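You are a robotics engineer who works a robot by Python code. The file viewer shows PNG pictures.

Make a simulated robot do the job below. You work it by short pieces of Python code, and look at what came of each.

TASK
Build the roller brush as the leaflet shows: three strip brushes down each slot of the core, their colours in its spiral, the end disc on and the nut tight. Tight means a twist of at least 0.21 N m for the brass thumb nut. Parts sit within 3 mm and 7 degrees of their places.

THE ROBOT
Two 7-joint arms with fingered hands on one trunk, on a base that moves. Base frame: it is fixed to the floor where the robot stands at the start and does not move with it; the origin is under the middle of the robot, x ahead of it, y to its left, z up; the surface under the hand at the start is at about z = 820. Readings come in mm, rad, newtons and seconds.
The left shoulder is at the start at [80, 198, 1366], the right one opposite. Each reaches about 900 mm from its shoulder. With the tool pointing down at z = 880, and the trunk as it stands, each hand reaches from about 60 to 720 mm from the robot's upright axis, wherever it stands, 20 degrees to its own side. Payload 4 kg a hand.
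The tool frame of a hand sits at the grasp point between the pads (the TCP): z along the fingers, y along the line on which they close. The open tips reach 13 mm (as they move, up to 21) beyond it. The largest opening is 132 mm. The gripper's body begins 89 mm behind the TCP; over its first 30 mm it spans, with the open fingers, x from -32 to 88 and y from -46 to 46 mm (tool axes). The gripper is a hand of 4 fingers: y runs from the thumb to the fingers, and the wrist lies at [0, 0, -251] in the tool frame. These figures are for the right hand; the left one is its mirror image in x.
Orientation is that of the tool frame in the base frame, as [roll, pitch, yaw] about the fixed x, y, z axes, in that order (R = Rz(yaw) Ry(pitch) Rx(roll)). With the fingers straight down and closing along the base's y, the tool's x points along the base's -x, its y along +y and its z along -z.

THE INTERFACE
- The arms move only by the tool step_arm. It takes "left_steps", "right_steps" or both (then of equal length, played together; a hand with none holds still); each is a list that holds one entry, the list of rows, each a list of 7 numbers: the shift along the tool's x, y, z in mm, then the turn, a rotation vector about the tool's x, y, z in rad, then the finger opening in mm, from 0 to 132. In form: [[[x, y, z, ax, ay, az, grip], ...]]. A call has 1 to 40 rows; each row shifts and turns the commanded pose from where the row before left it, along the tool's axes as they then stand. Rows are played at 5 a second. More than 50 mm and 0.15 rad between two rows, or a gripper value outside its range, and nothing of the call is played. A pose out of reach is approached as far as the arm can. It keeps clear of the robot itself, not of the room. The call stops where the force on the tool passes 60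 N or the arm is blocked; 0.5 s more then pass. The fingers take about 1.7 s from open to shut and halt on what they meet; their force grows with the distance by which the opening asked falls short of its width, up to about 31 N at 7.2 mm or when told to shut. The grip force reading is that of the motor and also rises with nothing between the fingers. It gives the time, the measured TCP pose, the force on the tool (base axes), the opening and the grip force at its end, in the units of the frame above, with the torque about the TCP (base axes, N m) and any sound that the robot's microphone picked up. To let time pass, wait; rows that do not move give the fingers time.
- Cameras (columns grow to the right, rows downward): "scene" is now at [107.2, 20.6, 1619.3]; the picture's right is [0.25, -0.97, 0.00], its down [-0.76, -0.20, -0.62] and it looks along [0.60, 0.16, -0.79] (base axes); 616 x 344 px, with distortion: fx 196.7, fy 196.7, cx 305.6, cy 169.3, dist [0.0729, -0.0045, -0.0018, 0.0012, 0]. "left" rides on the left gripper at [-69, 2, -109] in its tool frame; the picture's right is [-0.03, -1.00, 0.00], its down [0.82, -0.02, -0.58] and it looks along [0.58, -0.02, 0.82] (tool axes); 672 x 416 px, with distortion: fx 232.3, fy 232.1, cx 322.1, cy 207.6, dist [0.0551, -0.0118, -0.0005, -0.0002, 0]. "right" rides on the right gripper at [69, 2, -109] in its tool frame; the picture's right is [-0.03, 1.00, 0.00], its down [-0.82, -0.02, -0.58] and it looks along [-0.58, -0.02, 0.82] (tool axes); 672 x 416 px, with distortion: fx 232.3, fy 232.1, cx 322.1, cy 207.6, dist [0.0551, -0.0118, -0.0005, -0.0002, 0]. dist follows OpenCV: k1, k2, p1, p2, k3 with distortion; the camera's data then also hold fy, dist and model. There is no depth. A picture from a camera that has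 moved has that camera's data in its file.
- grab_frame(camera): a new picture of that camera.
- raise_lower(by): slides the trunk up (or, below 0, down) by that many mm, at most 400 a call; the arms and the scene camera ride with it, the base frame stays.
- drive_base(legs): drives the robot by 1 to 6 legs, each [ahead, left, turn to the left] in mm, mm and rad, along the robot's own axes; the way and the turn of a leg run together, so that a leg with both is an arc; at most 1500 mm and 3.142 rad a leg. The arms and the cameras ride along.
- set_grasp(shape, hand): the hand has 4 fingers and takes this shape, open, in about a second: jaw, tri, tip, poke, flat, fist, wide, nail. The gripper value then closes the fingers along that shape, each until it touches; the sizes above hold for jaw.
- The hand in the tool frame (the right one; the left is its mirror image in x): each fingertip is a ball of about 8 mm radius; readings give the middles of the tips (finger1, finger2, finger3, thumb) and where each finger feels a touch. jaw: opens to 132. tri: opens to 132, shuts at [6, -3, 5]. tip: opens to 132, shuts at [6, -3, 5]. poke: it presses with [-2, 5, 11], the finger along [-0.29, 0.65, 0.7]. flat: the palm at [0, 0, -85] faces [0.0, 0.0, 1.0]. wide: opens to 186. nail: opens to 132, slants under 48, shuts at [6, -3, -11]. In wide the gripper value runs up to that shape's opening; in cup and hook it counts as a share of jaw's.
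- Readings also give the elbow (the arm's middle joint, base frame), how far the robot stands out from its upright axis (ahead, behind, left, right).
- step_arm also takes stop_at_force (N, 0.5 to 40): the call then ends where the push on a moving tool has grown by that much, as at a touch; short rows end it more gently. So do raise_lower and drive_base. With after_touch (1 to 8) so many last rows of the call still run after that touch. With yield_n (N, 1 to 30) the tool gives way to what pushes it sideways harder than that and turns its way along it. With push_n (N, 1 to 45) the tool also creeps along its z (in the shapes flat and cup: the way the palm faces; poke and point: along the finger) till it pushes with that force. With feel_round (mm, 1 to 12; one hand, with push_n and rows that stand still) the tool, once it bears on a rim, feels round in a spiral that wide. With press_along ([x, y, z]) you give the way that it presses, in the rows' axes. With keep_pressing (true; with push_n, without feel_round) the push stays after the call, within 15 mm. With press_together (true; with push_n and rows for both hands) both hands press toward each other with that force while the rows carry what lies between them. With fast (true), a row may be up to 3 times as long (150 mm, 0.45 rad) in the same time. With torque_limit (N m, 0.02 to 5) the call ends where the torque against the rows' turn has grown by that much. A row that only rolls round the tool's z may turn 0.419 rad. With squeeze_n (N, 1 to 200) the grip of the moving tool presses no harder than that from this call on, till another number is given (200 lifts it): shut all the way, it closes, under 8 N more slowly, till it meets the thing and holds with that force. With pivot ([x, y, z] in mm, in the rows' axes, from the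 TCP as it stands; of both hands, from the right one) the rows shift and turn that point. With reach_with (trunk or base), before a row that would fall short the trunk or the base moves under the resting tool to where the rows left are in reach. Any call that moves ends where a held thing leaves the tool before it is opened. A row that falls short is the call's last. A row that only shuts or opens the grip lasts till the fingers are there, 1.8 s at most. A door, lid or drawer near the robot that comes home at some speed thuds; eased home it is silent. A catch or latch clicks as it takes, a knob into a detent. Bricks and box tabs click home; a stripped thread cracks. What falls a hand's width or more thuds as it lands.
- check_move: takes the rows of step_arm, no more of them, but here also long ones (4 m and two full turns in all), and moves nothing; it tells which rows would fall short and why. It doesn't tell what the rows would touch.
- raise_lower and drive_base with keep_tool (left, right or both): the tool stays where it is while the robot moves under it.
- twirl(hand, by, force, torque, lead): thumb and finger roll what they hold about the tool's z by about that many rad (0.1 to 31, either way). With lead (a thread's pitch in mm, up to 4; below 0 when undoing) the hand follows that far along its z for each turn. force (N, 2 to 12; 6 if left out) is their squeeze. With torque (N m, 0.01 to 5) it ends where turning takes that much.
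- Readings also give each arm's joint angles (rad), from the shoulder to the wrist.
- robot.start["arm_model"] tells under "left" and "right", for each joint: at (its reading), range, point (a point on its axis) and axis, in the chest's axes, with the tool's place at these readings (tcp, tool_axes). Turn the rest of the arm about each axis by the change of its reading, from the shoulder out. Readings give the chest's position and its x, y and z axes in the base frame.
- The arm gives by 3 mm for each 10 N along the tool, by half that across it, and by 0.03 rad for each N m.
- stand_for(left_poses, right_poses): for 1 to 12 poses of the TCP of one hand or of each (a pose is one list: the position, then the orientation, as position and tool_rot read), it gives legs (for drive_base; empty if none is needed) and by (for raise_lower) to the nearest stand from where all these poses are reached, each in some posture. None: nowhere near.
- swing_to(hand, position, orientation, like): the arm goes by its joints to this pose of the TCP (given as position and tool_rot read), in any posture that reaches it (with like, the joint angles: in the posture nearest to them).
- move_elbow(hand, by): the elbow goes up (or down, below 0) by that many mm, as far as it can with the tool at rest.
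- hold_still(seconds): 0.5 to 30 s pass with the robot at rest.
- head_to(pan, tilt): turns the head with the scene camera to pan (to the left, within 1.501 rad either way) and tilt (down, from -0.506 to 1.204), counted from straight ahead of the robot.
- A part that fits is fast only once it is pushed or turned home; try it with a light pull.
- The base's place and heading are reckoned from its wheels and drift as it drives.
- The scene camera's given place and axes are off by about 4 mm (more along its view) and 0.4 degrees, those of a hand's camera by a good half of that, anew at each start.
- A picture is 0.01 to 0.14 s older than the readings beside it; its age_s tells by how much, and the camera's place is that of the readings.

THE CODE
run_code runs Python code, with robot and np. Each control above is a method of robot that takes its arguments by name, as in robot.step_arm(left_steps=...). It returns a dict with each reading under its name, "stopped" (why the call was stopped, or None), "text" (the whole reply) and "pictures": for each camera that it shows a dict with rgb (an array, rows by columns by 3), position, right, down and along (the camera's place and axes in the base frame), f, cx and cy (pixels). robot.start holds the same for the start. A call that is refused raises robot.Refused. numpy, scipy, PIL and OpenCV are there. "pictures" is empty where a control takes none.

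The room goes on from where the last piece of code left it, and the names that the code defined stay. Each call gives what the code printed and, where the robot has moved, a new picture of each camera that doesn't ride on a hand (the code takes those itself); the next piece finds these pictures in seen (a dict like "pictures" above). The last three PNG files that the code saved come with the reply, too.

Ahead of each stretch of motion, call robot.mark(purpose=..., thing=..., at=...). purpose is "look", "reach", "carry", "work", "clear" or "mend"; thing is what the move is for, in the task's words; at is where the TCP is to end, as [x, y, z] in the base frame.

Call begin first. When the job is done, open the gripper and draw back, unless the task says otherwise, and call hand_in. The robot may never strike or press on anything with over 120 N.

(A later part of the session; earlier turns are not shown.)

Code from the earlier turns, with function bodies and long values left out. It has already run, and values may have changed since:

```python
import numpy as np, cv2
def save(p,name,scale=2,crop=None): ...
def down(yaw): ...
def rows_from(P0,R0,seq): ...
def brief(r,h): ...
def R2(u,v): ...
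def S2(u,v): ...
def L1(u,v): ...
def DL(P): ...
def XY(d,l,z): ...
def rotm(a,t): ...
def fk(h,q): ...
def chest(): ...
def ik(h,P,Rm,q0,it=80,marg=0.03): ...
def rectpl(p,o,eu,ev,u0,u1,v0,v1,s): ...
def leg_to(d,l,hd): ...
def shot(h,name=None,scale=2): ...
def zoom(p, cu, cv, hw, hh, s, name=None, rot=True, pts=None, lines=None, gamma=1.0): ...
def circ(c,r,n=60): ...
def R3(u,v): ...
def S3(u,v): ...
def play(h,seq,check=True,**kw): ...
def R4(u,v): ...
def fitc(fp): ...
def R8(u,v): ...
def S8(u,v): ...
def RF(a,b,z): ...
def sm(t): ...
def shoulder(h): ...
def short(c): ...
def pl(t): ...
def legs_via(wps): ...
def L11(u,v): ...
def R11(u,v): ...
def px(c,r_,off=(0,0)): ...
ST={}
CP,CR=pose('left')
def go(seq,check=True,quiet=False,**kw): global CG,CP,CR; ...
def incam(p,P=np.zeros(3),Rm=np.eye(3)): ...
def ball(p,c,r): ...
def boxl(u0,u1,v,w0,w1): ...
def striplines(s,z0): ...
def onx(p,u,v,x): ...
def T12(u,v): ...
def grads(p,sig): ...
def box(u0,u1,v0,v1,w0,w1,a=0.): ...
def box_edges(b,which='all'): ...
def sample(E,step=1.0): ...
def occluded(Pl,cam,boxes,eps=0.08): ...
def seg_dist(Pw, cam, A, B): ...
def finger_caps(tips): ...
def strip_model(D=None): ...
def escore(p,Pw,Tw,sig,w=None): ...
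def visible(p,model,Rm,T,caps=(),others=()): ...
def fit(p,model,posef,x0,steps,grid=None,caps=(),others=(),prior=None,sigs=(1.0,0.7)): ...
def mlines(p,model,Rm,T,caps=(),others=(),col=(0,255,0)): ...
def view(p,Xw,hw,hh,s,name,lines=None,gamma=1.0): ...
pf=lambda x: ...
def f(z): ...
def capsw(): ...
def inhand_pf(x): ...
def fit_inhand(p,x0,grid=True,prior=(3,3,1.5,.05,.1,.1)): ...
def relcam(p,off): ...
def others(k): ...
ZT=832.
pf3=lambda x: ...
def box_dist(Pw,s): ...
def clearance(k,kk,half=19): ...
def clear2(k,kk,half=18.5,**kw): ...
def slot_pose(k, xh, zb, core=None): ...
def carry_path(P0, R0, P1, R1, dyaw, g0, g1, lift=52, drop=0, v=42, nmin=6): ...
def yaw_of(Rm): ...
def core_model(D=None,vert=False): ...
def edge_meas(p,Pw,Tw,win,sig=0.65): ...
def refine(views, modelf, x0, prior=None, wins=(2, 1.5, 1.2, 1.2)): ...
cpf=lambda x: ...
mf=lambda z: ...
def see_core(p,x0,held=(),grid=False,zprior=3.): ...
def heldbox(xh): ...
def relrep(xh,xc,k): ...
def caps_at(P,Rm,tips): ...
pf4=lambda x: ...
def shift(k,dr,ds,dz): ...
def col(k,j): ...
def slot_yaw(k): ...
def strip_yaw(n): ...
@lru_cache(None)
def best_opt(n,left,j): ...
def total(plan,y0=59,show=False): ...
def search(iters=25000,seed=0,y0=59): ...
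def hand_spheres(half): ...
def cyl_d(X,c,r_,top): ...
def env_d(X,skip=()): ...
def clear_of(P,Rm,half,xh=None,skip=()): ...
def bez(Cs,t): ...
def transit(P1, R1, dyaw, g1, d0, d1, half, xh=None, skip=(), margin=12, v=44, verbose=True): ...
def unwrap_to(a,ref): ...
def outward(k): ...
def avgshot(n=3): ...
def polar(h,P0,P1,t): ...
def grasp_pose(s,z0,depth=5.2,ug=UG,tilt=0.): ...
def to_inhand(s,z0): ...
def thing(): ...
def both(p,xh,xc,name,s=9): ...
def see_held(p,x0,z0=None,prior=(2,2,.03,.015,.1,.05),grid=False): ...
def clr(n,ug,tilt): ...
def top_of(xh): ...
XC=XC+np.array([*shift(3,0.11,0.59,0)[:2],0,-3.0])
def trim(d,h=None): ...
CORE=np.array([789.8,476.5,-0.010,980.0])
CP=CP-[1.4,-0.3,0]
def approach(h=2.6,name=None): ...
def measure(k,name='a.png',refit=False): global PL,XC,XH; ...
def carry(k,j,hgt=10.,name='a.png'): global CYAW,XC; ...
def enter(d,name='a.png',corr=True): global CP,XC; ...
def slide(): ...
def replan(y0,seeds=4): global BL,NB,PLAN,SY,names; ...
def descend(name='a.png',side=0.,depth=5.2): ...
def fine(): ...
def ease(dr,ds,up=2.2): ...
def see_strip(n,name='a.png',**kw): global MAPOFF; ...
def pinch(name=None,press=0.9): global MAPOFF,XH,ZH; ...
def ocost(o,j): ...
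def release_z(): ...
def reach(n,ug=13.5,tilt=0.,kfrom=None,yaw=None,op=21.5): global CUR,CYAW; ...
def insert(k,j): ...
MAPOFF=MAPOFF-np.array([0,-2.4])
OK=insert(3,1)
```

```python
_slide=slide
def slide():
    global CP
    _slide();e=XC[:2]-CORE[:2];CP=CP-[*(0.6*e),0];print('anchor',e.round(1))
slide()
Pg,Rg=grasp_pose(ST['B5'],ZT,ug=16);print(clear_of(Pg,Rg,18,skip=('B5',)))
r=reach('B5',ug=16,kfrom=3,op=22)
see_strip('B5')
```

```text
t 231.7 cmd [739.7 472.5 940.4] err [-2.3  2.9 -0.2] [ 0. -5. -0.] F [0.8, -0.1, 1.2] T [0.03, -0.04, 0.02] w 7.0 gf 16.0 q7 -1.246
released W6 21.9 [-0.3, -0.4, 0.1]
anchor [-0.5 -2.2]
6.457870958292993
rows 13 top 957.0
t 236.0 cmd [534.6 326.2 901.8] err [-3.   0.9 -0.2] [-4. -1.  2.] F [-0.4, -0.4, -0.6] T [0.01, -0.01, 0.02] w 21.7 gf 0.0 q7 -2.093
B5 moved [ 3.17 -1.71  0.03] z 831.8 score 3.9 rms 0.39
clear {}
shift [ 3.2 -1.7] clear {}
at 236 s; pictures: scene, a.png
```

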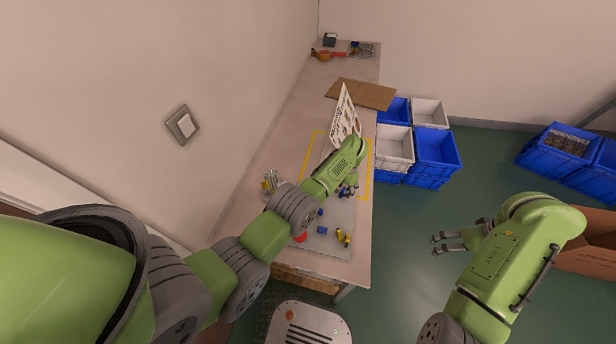

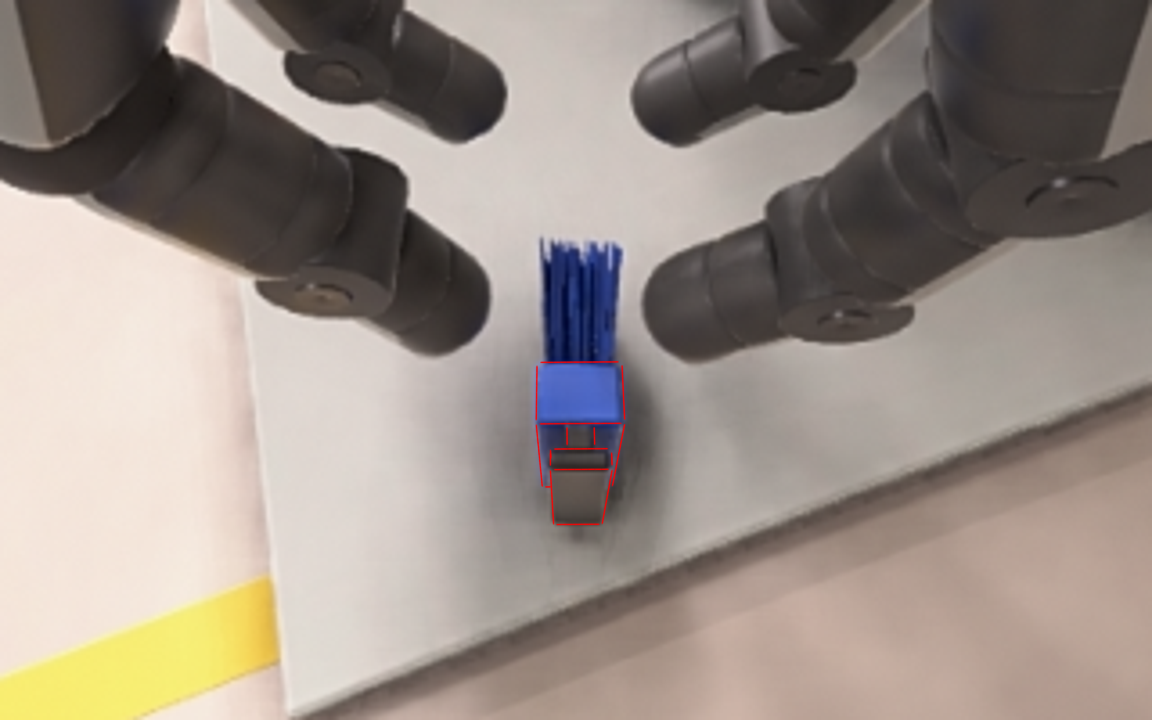

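```python
descend(None);pinch()
OK=insert(2,1);print(OK)
```

```text
t 238.0 cmd [536.7 324.4 875.8] err [-1.7  1.1  0.4] [ 0. -3. -4.] F [0.6, -0.3, 0.7] T [0.01, 0.01, 0.0] w 21.7 gf 0.1 q7 -2.039
None
B5 moved [-1.6   0.25  0.01] z 831.2 score 4.0 rms 0.4
clear {}
pinch offset [ 0.37 -1.66  0.82]
t 239.5 cmd [535.2 324.3 874.9] err [-1.7  1.6 -0.2] [ 0. -3. -4.] F [0.4, -0.7, 0.0] T [-0.04, 0.01, 0.01] w 8.5 gf 6.9 q7 -2.035
t 240.0 cmd [535.2 324.3 874.9] err [-1.7  1.6 -0.3] [ 0. -3. -4.] F [-1.0, -0.2, 0.9] T [0.01, 0.0, -0.02] w 7.9 gf 15.9 q7 -2.035
[[-18.4, 7.0, 4.2], None, None, [-17.7, -6.5, 4.3]]
expected [-33.63, -0.382, 43.42, 0.0, 0.0, 0.005] held [-35.483, 0.352, 43.424, -0.026, 0.029, -0.031] 0.34
path (50, 25, 0, 0.08, 0.95) rows 11 len 339 top 1043.0
t 243.7 cmd [ 764.9  518.8 1034.5] err [-0.7  1.7 -0.8] [ 5. -2. -3.] F [-0.1, -0.4, 0.1] T [0.06, -0.02, -0.07] w 7.8 gf 15.9 q7 -2.644
held [-35.54, -0.368, 43.431, -0.014, 0.028, -0.042] 0.39
core [789.602, 474.496, -0.014, 979.38] 0.3
head bottom vs slot: radial -0.15 side 0.25 height 10.63 | roll 0.012 pitch -0.001 yaw -0.007
t 245.8 cmd [ 764.4  518.7 1026.8] err [-1.3  2.6 -1.6] [-0. -2.  1.] F [0.8, -0.8, -0.4] T [-0.01, 0.05, 0.02] w 7.8 gf 16.3 q7 -2.609
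top moved [ 0.02 -0.04  0.  ]
core [790.556, 473.837, -0.015, 979.871] 0.33
head bottom vs slot: radial 1.04 side 0.53 height 2.51 | roll 0.000 pitch 0.000 yaw 0.001
t 246.5 cmd [ 765.3  518.1 1025.7] err [0.3 2.  0. ] [-0. -2.  1.] F [-0.1, 0.3, -0.9] T [-0.01, 0.01, 0.02] w 7.8 gf 16.3 q7 -2.609
top moved [ 0.05 -0.01 -0.  ]
core [789.745, 474.291, -0.014, 978.717] 0.31
head bottom vs slot: radial -0.79 side -0.50 height 2.55 | roll 0.000 pitch 0.000 yaw 0.000
t 248.2 cmd [ 764.5  518.5 1018.2] err [-1.6  1.4 -2.9] [-0. -2.  1.] F [0.7, 0.4, -0.5] T [0.0, -0.01, -0.03] w 7.8 gf 16.0 q7 -2.59
top moved [ 0.09 -0.01 -0.01]
core [790.367, 474.386, -0.014, 979.783] 0.28
head bottom vs slot: radial 0.22 side 0.59 height -6.01 | roll 0.000 pitch 0.000 yaw -0.000
True
at 248 s; pictures: scene, b.png, a.png
```

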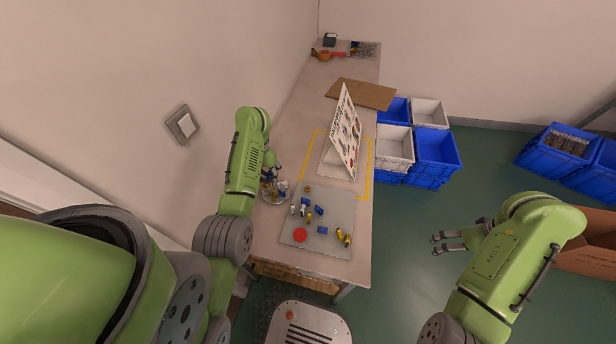

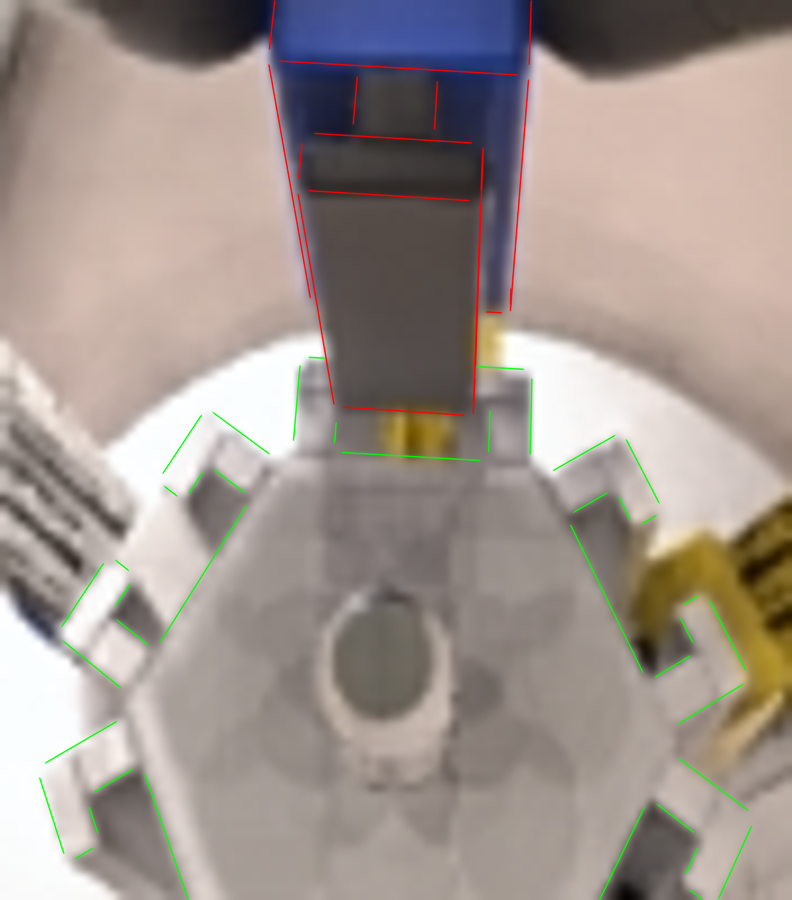

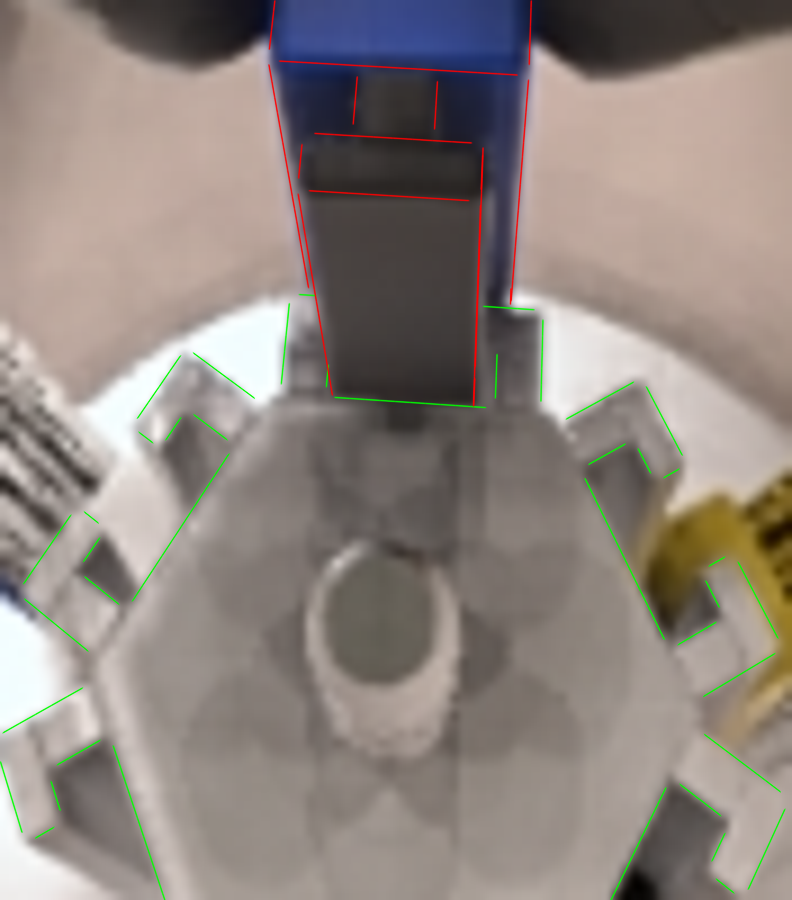

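```python
def fine():
    k=CUR['k'];d,rv=approach(3.0)
    assert np.abs(CUR['dt']).max()<.6 and np.abs(d[:2]).max()<2.5
    if abs(d[0])>0.8 or abs(d[1])>0.95:
        P=CP+shift(k,-.65*d[0],-.65*d[1],0);dz=max(0,d[2]-1.4)
        go([(P-[0,0,dz*f_],CR,0) for f_ in (.4,.8,1)],check=False);d,rv=measure(k,None)
    CUR['d']=d
    assert max(abs(d[0]),abs(d[1]))<1.0 and d[2]>0.4
    return enter(d*[.7,.7,1])
slide()
replan(-61)
for n in ('Y1','B2','W3','B1','Y2','Y3','W2','B3'):
    print(n,[(o,clr(n,*o)) for o in [(13.5,0),(20,0),(28,0)]])
```

```text
t 251.4 cmd [764.9 518.6 949.4] err [-1.2  2.6 -0.6] [-0. -2.  1.] F [0.7, 0.2, -0.2] T [0.04, 0.03, 0.0] w 7.9 gf 16.3 q7 -2.449
released B5 21.1 [0.1, 0.6, 0.0]
anchor [ 0.3 -0.3]
[1248, 1248, 1248, 1248]
Y2 slot 4 layer 1 opt (16, 0.45) clear 2.3 yaw -41 -> 59
B3 slot 5 layer 1 opt (13.5, 0) clear 9 yaw 27 -> 119
W3 slot 5 layer 2 opt (24, 0.3) clear -1.4 yaw 115 -> 119
Y3 slot 0 layer 2 opt (13.5, 0) clear 9 yaw 114 -> 179
B1 slot 4 layer 2 opt (13.5, 0) clear 5.3 yaw 10 -> 59
W2 slot 2 layer 2 opt (13.5, 0) clear 9 yaw -50 -> -61
Y1 slot 3 layer 2 opt (13.5, 0) clear 9 yaw -64 -> -1
B2 slot 1 layer 2 opt (13.5, 0) clear 9 yaw -9 -> 239
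Y1 [((13.5, 0), {'W3': [-1.9, 32.0], 'B3': [30.3, 2.9]}), ((20, 0), {'W3': [3.2, 38.3], 'B3': [24.4, 2.4]}), ((28, 0), {'B3': [17.6, 2.6]})]
B2 [((13.5, 0), {'Y1': [1.4, 22.3]}), ((20, 0), {'Y1': [2.7, 27.3]}), ((28, 0), {'Y1': [6.6, 33.5]})]
W3 [((13.5, 0), {'W2': [-2.2, 13.6], 'B1': [27.0, -7.6], 'Y1': [-2.2, 31.4]}), ((20, 0), {'W2': [-1.2, 19.3], 'B1': [20.6, -7.6], 'Y1': [2.8, 37.7]}), ((28, 0), {'W2': [0.5, 26.7], 'B1': [12.8, -7.6]})]
B1 [((13.5, 0), {'W3': [-6.9, 10.4], 'Y1': [35.4, 5.1]}), ((20, 0), {'W3': [-7.5, 15.9], 'Y1': [29.2, 3.4], 'B2': [41.4, 4.2]}), ((28, 0), {'W3': [-7.5, 23.0], 'Y1': [21.9, 2.4], 'B2': [33.4, -3.3]})]
Y2 [((13.5, 0), {'B3': [6.7, 39.9], 'Y3': [2.3, -7.5]}), ((20, 0), {'Y3': [-2.6, -7.5]}), ((28, 0), {'Y3': [-6.1, -7.5]})]
Y3 [((13.5, 0), {'Y2': [-7.5, -1.7]}), ((20, 0), {'Y2': [-7.5, 2.1]}), ((28, 0), {'Y2': [-7.5, 6.4]})]
W2 [((13.5, 0), {'W3': [-0.9, 5.5]}), ((20, 0), {'W3': [-2.0, 10.7]}), ((28, 0), {'W3': [-3.0, 17.5]})]
B3 [((13.5, 0), {}), ((20, 0), {}), ((28, 0), {'Y2': [39.4, 2.3]})]
at 253 s; pictures: scene
```

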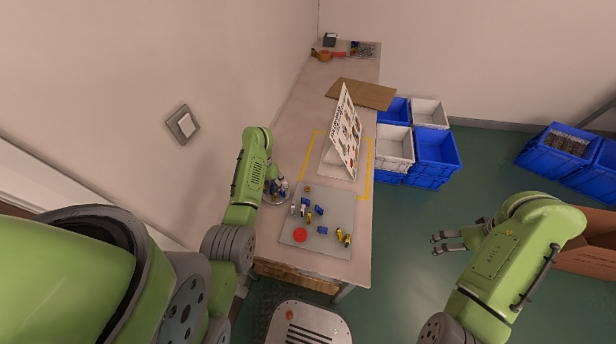

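```python
r=reach('Y2',ug=15,tilt=.45,kfrom=2,op=20.5)
see_strip('Y2')
for o in [(13.5,.45),(15,.45),(17,.45)]: print(o,clr('Y2',*o))
```

```text
rows 11 top 965.0
t 255.7 cmd [444.  491.9 909.1] err [-2.6  2.3  0.3] [1. 2. 3.] F [-0.5, -0.3, 0.2] T [0.01, -0.02, 0.01] w 20.8 gf 0.1 q7 -1.6
Y2 moved [ 1.91 -2.46  0.04] z 831.3 score 5.4 rms 0.5
   B3 [ 1.53 -1.05 -0.01] 4.7 135 True
   Y3 [ 3.51 -2.06  0.04] 5.9 129 True
clear {'B3': [1.9, 37.0], 'Y3': [2.1, 3.4]}
shift [ 1.9 -2.1] clear {'B3': [1.9, 37.0], 'Y3': [2.1, 3.4]}
(13.5, 0.45) {'B3': [1.2, 35.8], 'Y3': [3.4, 3.4]}
(15, 0.45) {'B3': [1.9, 37.0], 'Y3': [2.1, 3.4]}
(17, 0.45) {'B3': [3.1, 38.7], 'Y3': [0.2, 3.4]}
at 256 s; pictures: scene, a.png
```

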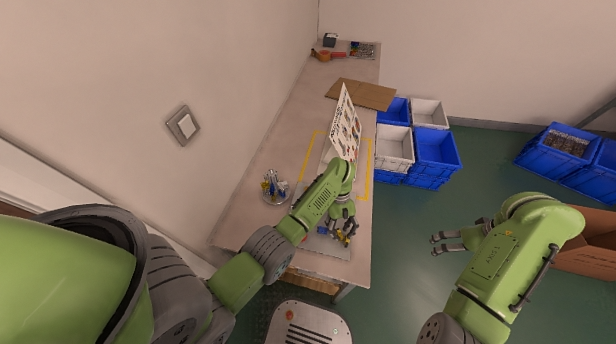

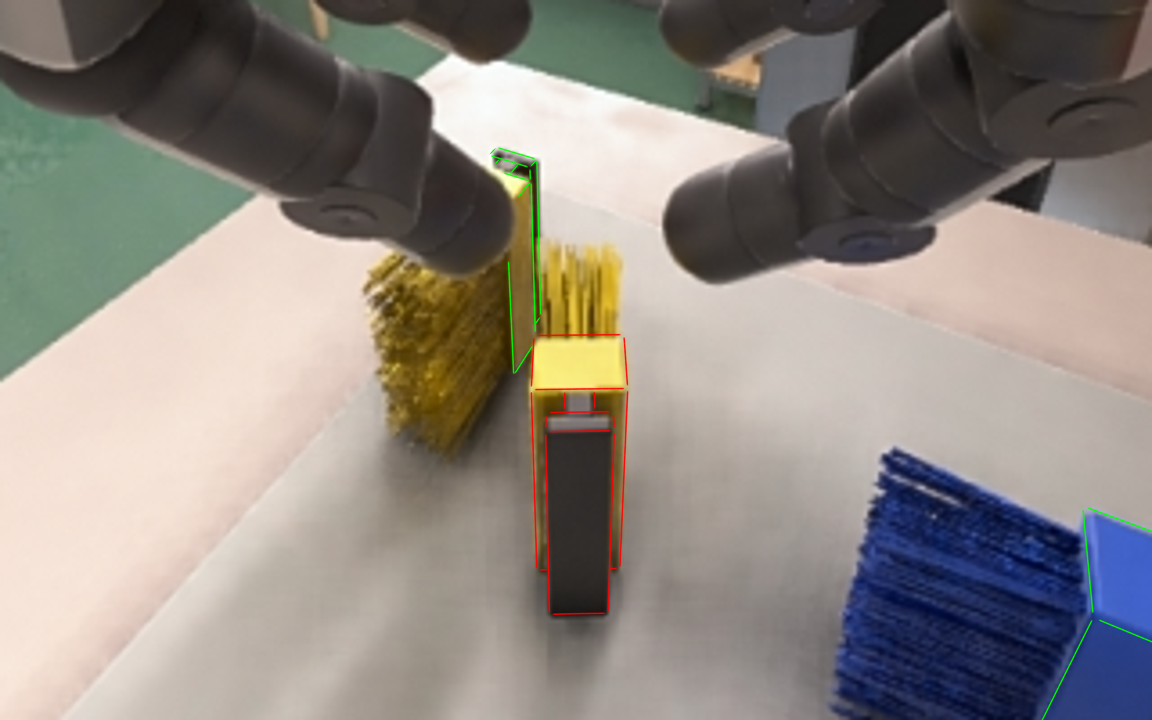

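```python
CUR['ug']=14.8
descend('c.png',depth=4.8);pinch()
OK=insert(4,1);print(OK)
```

```text
t 257.2 cmd [445.3 488.3 883.5] err [-1.   2.2 -0.7] [-1. -5.  1.] F [0.0, -0.2, -0.1] T [-0.02, 0.03, 0.0] w 20.8 gf 0.0 q7 -1.504
None
Y2 moved [-2.41  0.92 -0.02] z 830.8 score 5.4 rms 0.44
clear {'B3': [3.0, 38.3], 'Y3': [-0.5, 3.4]}
pinch offset [ 1.7  -0.5   2.11]
t 258.7 cmd [445.3 488.3 882.6] err [-1.3  0.9  0.4] [-1. -5.  1.] F [0.0, -0.1, 0.5] T [0.02, 0.01, 0.01] w 6.4 gf 15.8 q7 -1.503
[[-17.0, 5.8, 5.2], None, None, [-18.1, -8.2, 4.5]]
expected [-46.275, -1.087, 34.867, -0.004, 0.45, -0.019] held [-46.385, -0.802, 34.87, -0.012, 0.501, 0.01] 0.35
path (50, 25, 0, 0.08, 0.95) rows 15 len 362 top 1051.0
t 263.7 cmd [ 768.   440.6 1042.8] err [-0.8  2.7  0.2] [-5.  1. -2.] F [0.4, -0.4, 0.8] T [-0.02, -0.04, -0.04] w 7.0 gf 16.2 q7 -0.407
held [-46.571, -1.349, 34.865, 0.005, 0.494, -0.006] 0.37
core [790.254, 473.778, -0.011, 979.608] 0.23
head bottom vs slot: radial -0.88 side -0.04 height 10.32 | roll 0.021 pitch -0.006 yaw -0.010
t 265.0 cmd [ 768.5  438.9 1035.4] err [-0.4  2.8 -1.5] [ 0.  0. -0.] F [0.5, -0.4, -0.8] T [0.01, 0.04, -0.01] w 7.0 gf 15.8 q7 -0.387
top moved [ 0.   -0.04 -0.01]
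core [790.93, 474.571, -0.01, 980.386] 0.28
head bottom vs slot: radial 1.03 side -0.19 height 2.22 | roll -0.000 pitch 0.000 yaw -0.001
t 265.7 cmd [ 769.   439.4 1034.6] err [-2.   2.2  0.5] [ 0.  0. -0.] F [0.5, -0.4, 0.3] T [0.0, -0.02, -0.01] w 7.0 gf 15.7 q7 -0.393
top moved [-0.   -0.02 -0.  ]
core [790.85, 473.561, -0.011, 979.097] 0.28
head bottom vs slot: radial -0.55 side -0.51 height 2.69 | roll -0.000 pitch 0.000 yaw -0.000
t 267.6 cmd [ 769.1  438.9 1027.1] err [-2.3  2.  -0.1] [ 0.  0. -0.] F [-1.0, -0.3, 0.1] T [0.01, 0.02, -0.02] w 7.0 gf 16.0 q7 -0.38
top moved [-0.4  -0.07 -0.33]
core [791.333, 473.692, -0.01, 979.075] 0.25
head bottom vs slot: radial 0.19 side -0.51 height -4.79 | roll -0.000 pitch 0.000 yaw -0.001
True
at 268 s; pictures: scene, c.png, b.png, a.png
```

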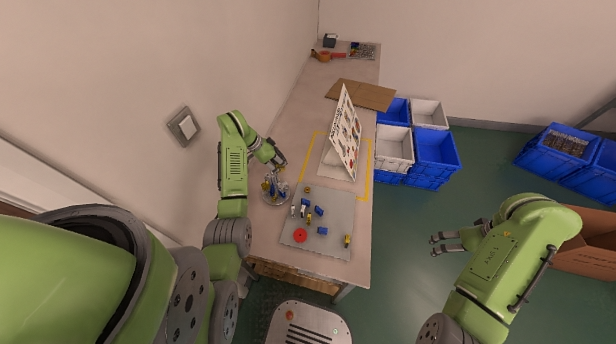

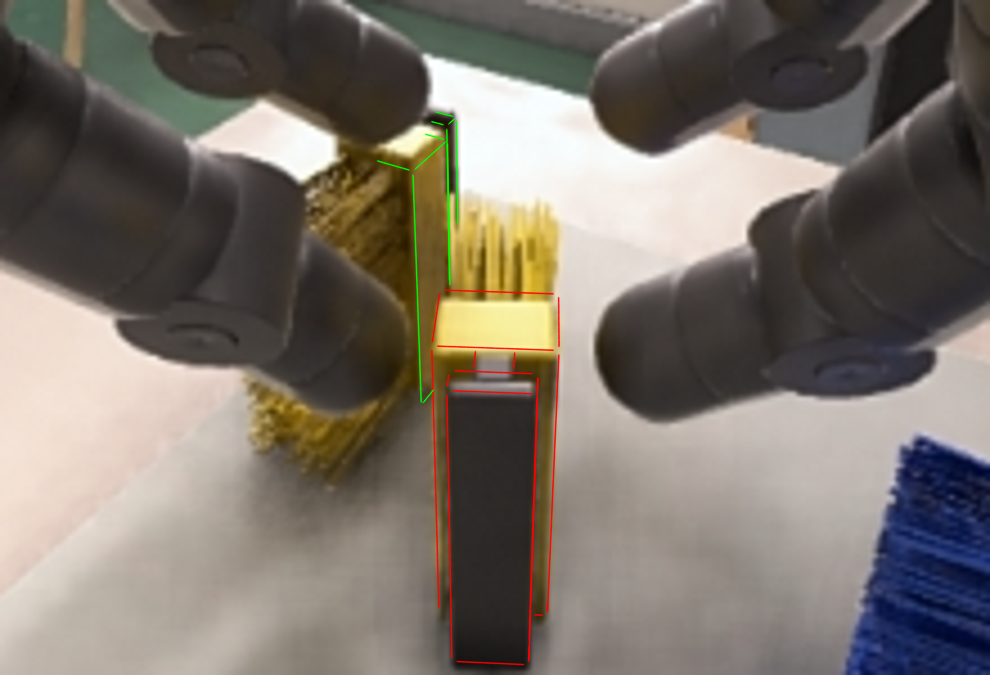

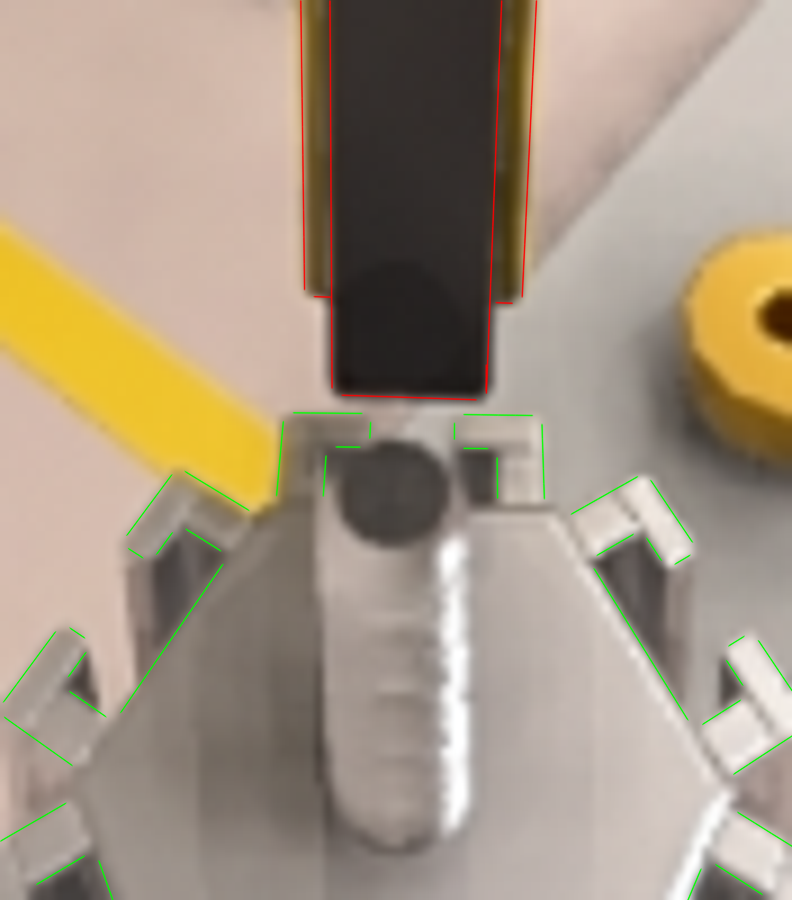

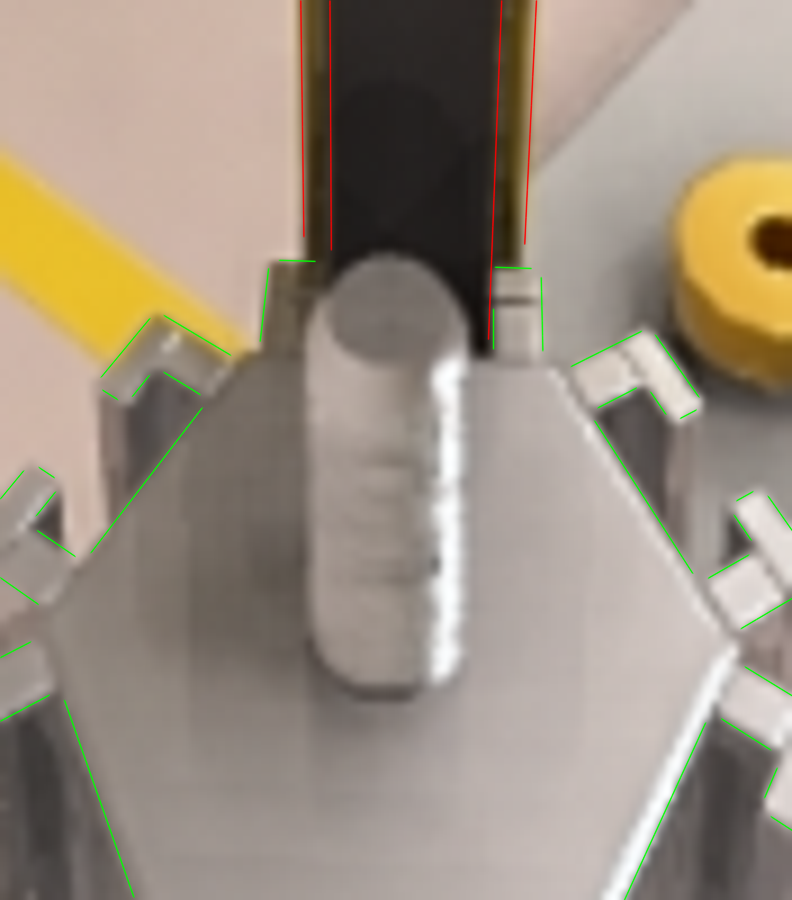

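```python
ZT=831.2;CORE[3]=979.5;ZC0=847.5
print(release_z(),[(z,round(clear_of(np.array([*CP[:2],z]),CR,13),1)) for z in (1000,990,980,970)])
if clear_of(np.array([*CP[:2],release_z()]),CR,13)<1.5:
    _rz=release_z;release_z=lambda:994.;slide();release_z=_rz
else: slide()
r=reach('B3',ug=16,kfrom=4,op=22)
see_strip('B3')
```

```text
970.440685541472 [(1000, np.float64(2.5)), (990, np.float64(-1.0)), (980, np.float64(-1.0)), (970, np.float64(-1.0))]
t 269.4 cmd [769.5 438.8 994. ] err [-2.8  1.3  0.1] [ 0.  0. -0.] F [-1.8, -2.6, 0.4] T [-0.03, -0.04, 0.0] w 7.0 gf 16.0 q7 -0.335
released Y2 21.9 [-0.7, -0.4, -0.5]
anchor [ 1.2 -1. ]
rows 11 top 1004.0
t 273.9 cmd [500.5 501.  901. ] err [-1.   1.3  0.4] [-1.  4. -1.] F [0.1, -0.8, -0.4] T [-0.04, -0.02, 0.0] w 21.9 gf 0.1 q7 -0.321
B3 moved [0.6  0.3  0.01] z 830.2 score 3.7 rms 0.43
   Y1 [0.3  1.35 0.02] 5.3 126 True
   B2 [0.83 1.07 0.03] 4.6 166 True
   Y3 [ 0.5   1.36 -0.03] 5.7 105 True
clear {}
shift [0.5 1.2] clear {}
at 274 s; pictures: scene, a.png
```

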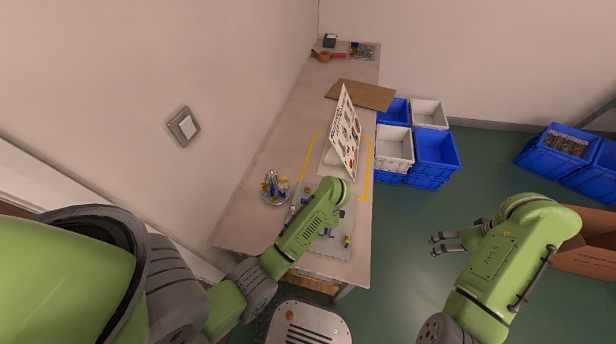

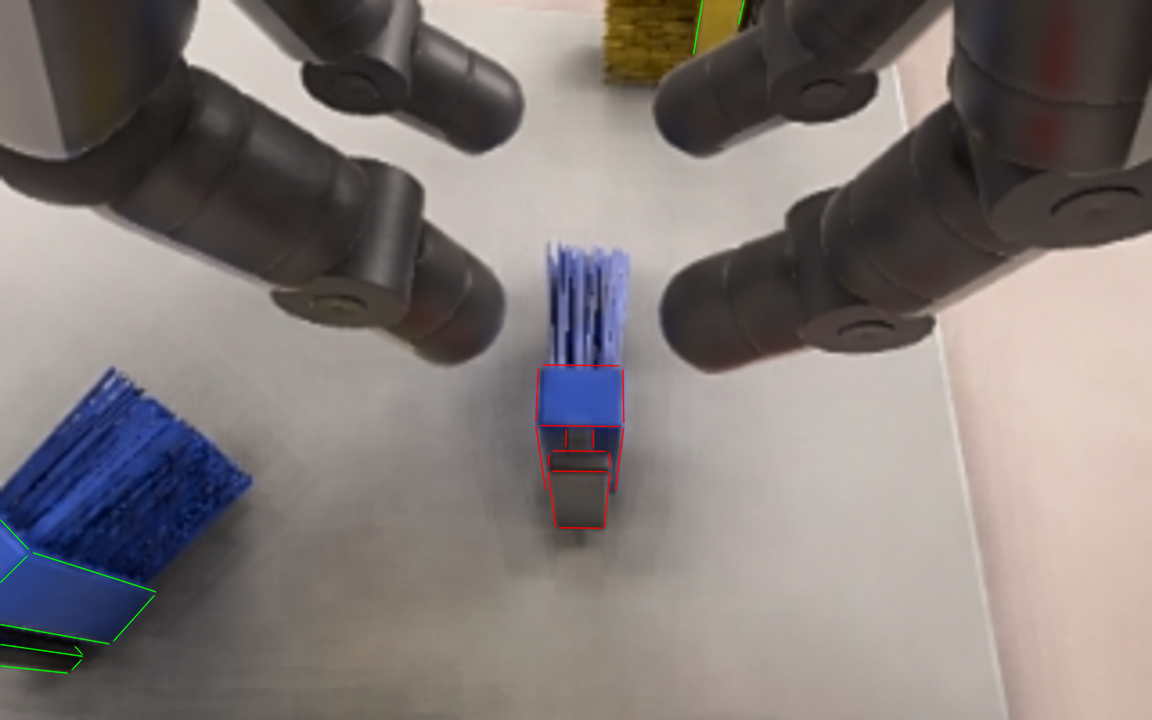

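```python
ZT=830.4;CORE[3]=979.0;ZC0=847.0
descend(None,depth=5.8);pinch()
OK=insert(5,1);print(OK)
```

```text
t 275.2 cmd [501.2 501.2 873.6] err [-0.9 -0.4 -0.9] [-1.  4.  0.] F [0.4, 0.3, 0.0] T [0.03, -0.01, 0.0] w 21.9 gf 0.0 q7 -0.248
None
B3 moved [-0.84 -0.32 -0.02] z 830.8 score 3.5 rms 0.43
clear {}
pinch offset [ 0.89  0.37 -0.44]
t 276.7 cmd [501.2 501.2 872.7] err [-1.3  0.7 -1.5] [-3.  3. -1.] F [0.0, -0.4, 0.3] T [-0.02, 0.0, 0.0] w 6.7 gf 6.6 q7 -0.244
t 277.3 cmd [501.2 501.2 872.7] err [-1.3  0.7 -1.6] [-1.  4. -1.] F [-0.6, 0.2, -0.1] T [0.0, 0.02, -0.02] w 5.8 gf 16.3 q7 -0.244
[[-17.4, 7.6, 3.9], None, None, [-17.5, -5.9, 3.9]]
expected [-33.108, -0.017, 41.561, 0.0, 0.0, -0.005] held [-33.648, 0.544, 41.565, 0.009, 0.036, -0.02] 0.33
path (50, 60, 60, 0.08, 0.95) rows 15 len 392 top 1068.0
t 282.5 cmd [ 815.4  433.1 1031.8] err [-1.5 -0.1 -1.6] [-1.  1. -0.] F [0.6, -0.3, -1.1] T [-0.01, -0.01, 0.02] w 5.8 gf 15.6 q7 0.344
held [-33.678, 0.559, 41.557, -0.0, 0.04, -0.04] 0.32
core [790.436, 475.241, -0.013, 979.951] 0.29
head bottom vs slot: radial 0.28 side -0.53 height 9.06 | roll -0.009 pitch 0.003 yaw -0.017
t 283.6 cmd [ 815.8  433.8 1025.8] err [ 0.7  1.7 -1. ] [-4. -1. -2.] F [0.3, -0.2, 0.3] T [-0.01, -0.03, 0.0] w 5.8 gf 15.6 q7 0.419
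top moved [ 0.    0.01 -0.  ]
core [789.394, 475.088, -0.013, 980.187] 0.29
head bottom vs slot: radial 0.38 side 0.99 height 2.76 | roll 0.000 pitch -0.000 yaw 0.000
t 284.3 cmd [ 815.1  433.7 1024.4] err [-1.   0.5 -0.5] [-4. -1. -2.] F [0.0, -0.2, -0.1] T [-0.04, 0.03, 0.02] w 5.8 gf 15.7 q7 0.422
top moved [ 0.02  0.02 -0.  ]
core [790.236, 475.105, -0.012, 979.435] 0.25
head bottom vs slot: radial -0.27 side -0.41 height 2.15 | roll 0.000 pitch -0.000 yaw -0.000
t 286.0 cmd [ 815.5  433.6 1017.9] err [-1.9  0.6  0.8] [-3. -3. -2.] F [0.8, -0.9, -0.3] T [0.0, -0.03, -0.02] w 5.8 gf 16.2 q7 0.442
top moved [-0.21 -0.   -0.02]
core [790.966, 475.107, -0.014, 979.256] 0.27
head bottom vs slot: radial -0.43 side -0.73 height -4.17 | roll 0.000 pitch -0.000 yaw 0.001
True
at 286 s; pictures: scene, b.png, a.png
```

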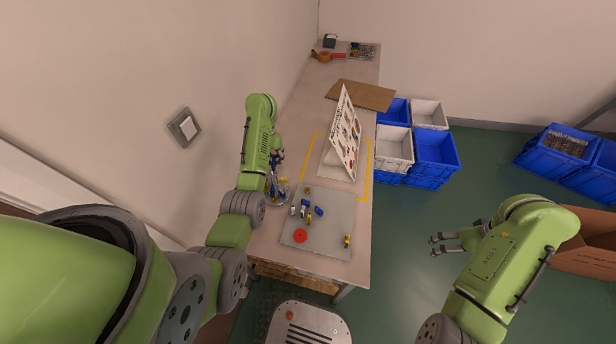

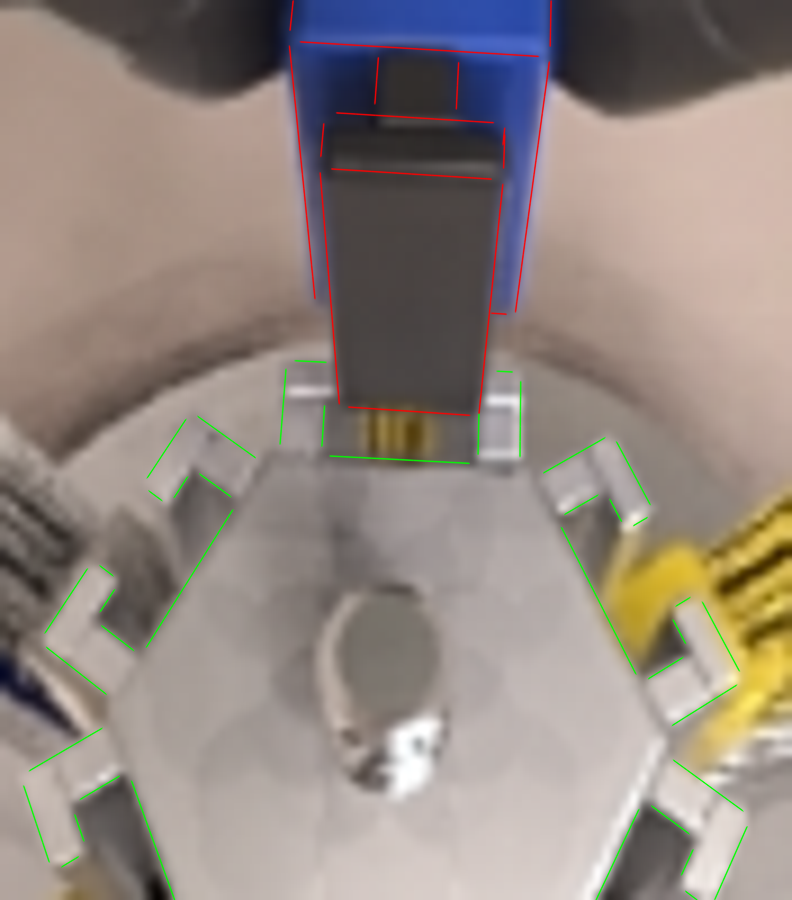

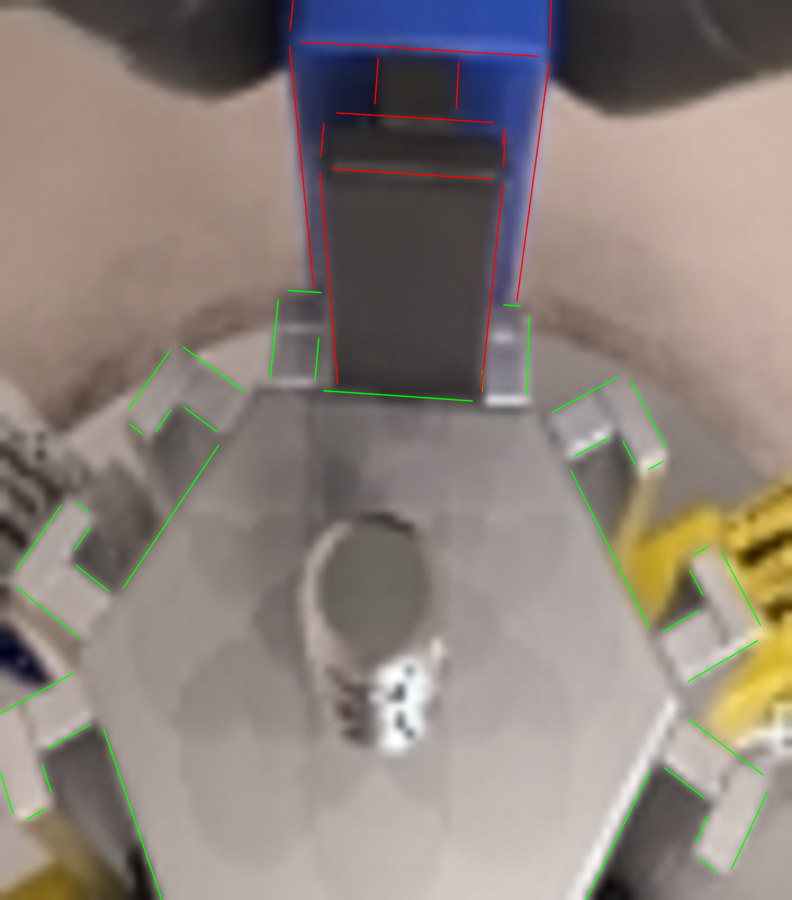

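```python
slide();CORE[3]=979.4;ZT=830.7
r=reach('Y3',ug=16,kfrom=5,op=22)
see_strip('Y3')
ps=shot('scene');save(ps,'b.png',9,(245,155,365,260))
```

```text
t 289.4 cmd [816.  433.6 946.9] err [-0.8  1.4  0.5] [-3. -3. -2.] F [1.5, -2.3, 1.6] T [-0.02, -0.04, 0.02] w 5.5 gf 15.6 q7 0.663
released B3 22.5 [0.0, 0.2, 0.8]
anchor [0.9 0.4]
rows 14 top 996.0
t 294.5 cmd [422.3 470.8 900.5] err [-0.5  3.5 -0.9] [-2.  1.  1.] F [-0.7, -0.7, -0.2] T [0.02, -0.01, 0.02] w 22.4 gf 0.0 q7 1.21
Y3 moved [-2.13 -0.47 -0.02] z 830.6 score 4.7 rms 0.21
clear {}
shift [-2.1 -0.5] clear {}
at 295 s; pictures: scene, a.png, b.png
```

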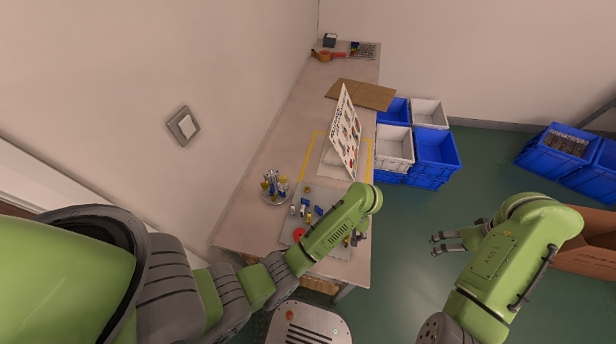

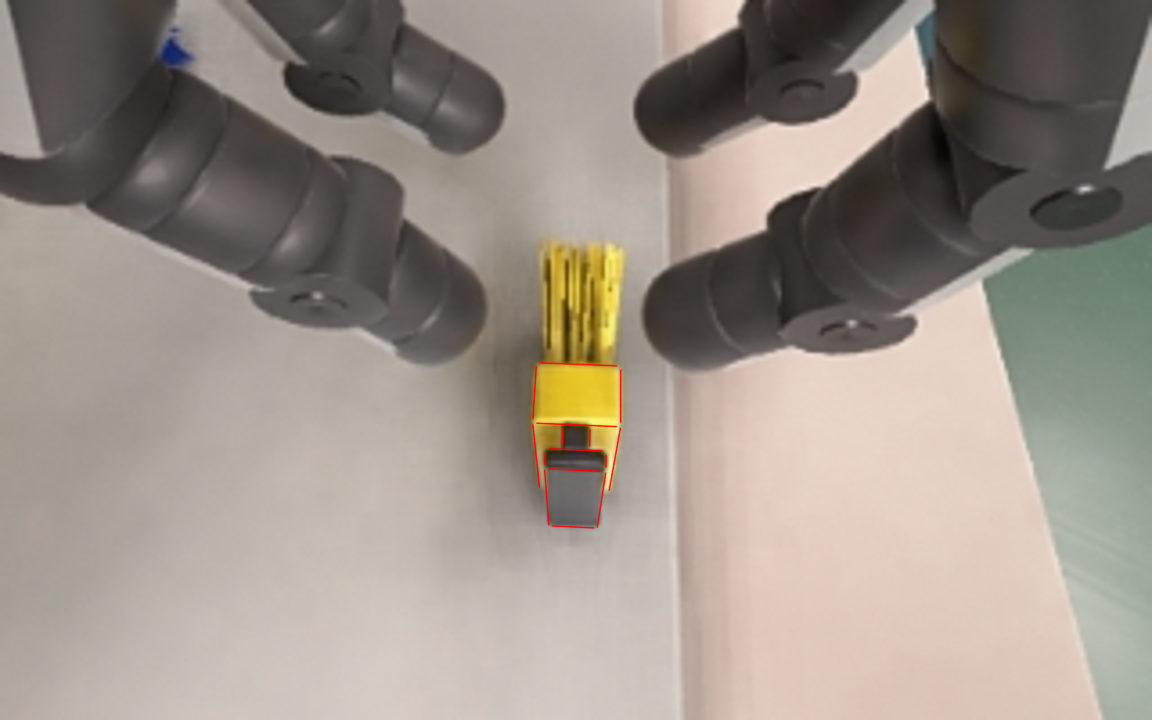

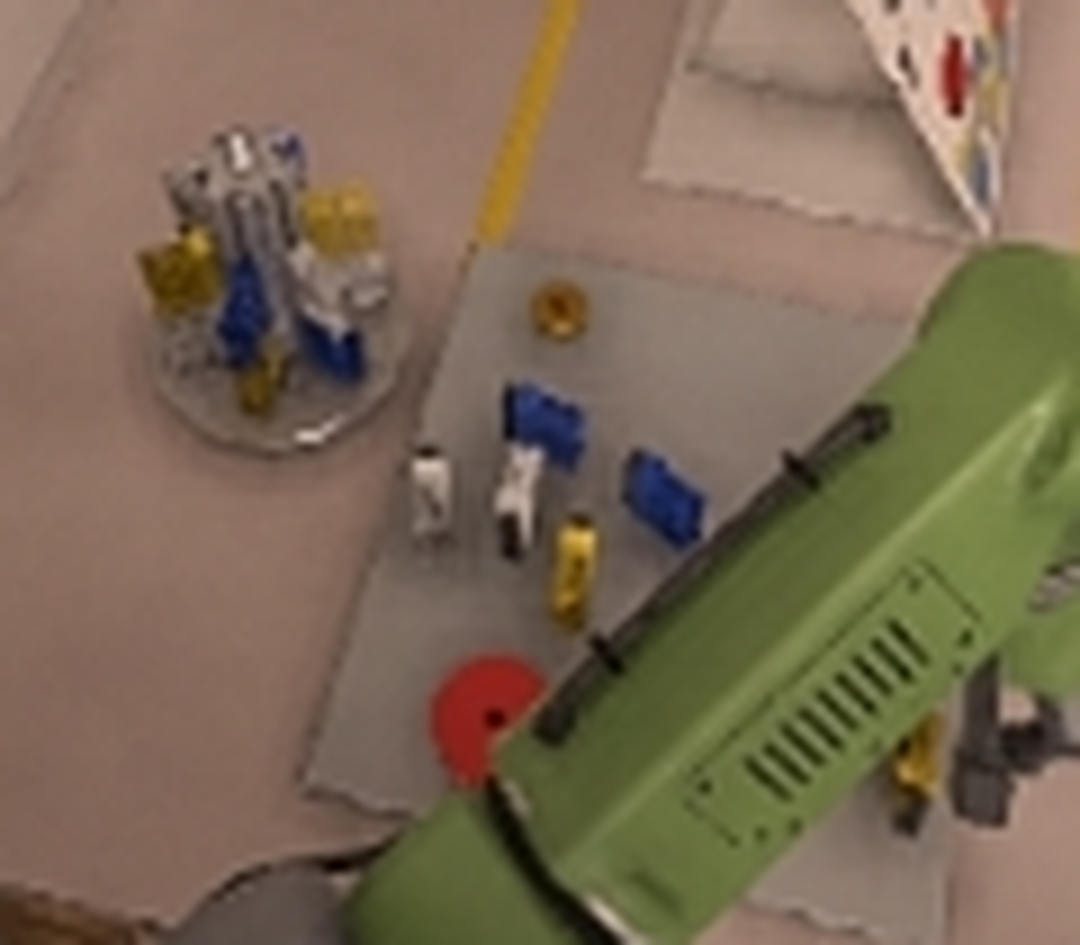

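```python
descend(None,depth=5.6);pinch()
OK=insert(0,2);print(OK)
```

```text
t 296.0 cmd [419.6 470.1 874.1] err [-2.4  2.6  0.3] [-2. -0.  1.] F [-0.3, 0.2, 0.0] T [0.01, -0.01, 0.04] w 22.4 gf 0.1 q7 1.318
None
Y3 moved [1.3  0.37 0.  ] z 829.6 score 4.8 rms 0.31
clear {}
pinch offset [ 0.16 -1.38  1.08]
t 297.5 cmd [420.8 470.6 873.2] err [-0.7  1.6 -0.3] [-2. -0.  1.] F [0.4, 0.3, -0.6] T [-0.01, -0.01, -0.01] w 6.7 gf 16.1 q7 1.318
[[-18.5, 6.1, 5.0], None, None, [-18.7, -6.9, 5.4]]
expected [-33.839, -0.402, 43.283, 0.0, 0.0, 0.002] held [-33.864, 0.266, 43.282, -0.007, -0.0, -0.003] 0.27
path (50, 110, 0, 0.08, 0.95) rows 15 len 493 top 1083.0
t 302.4 cmd [ 840.6  474.3 1032.7] err [-1.4  0.9 -0.9] [ 2. -3. -2.] F [-0.2, 0.5, -0.2] T [0.02, -0.01, -0.04] w 6.8 gf 16.0 q7 1.307
held [-34.212, 0.694, 43.276, -0.011, 0.015, 0.024] 0.32
core [790.194, 474.438, -0.011, 977.954] 0.31
head bottom vs slot: radial -0.44 side -0.15 height 11.45 | roll -0.004 pitch 0.015 yaw 0.028
t 303.8 cmd [ 840.4  473.3 1024.7] err [-1.6  0.6  0.5] [-4.  1.  5.] F [0.8, 0.4, -0.5] T [0.01, 0.02, -0.01] w 6.8 gf 15.8 q7 1.361
top moved [ 0.01 -0.03 -0.  ]
core [790.862, 474.424, -0.017, 978.58] 0.3
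head bottom vs slot: radial -0.67 side 0.10 height 2.37 | roll -0.000 pitch -0.000 yaw 0.006
t 305.5 cmd [ 840.8  473.2 1017.2] err [-1.   1.3  0.9] [-2.  1.  5.] F [0.2, -0.3, 0.4] T [-0.03, -0.02, -0.01] w 6.8 gf 15.7 q7 1.379
top moved [ 0.03 -0.06  0.  ]
core [790.185, 474.478, -0.016, 977.884] 0.29
head bottom vs slot: radial 0.48 side -0.03 height -4.43 | roll -0.000 pitch -0.000 yaw 0.005
True
at 306 s; pictures: scene, b.png, a.png
```

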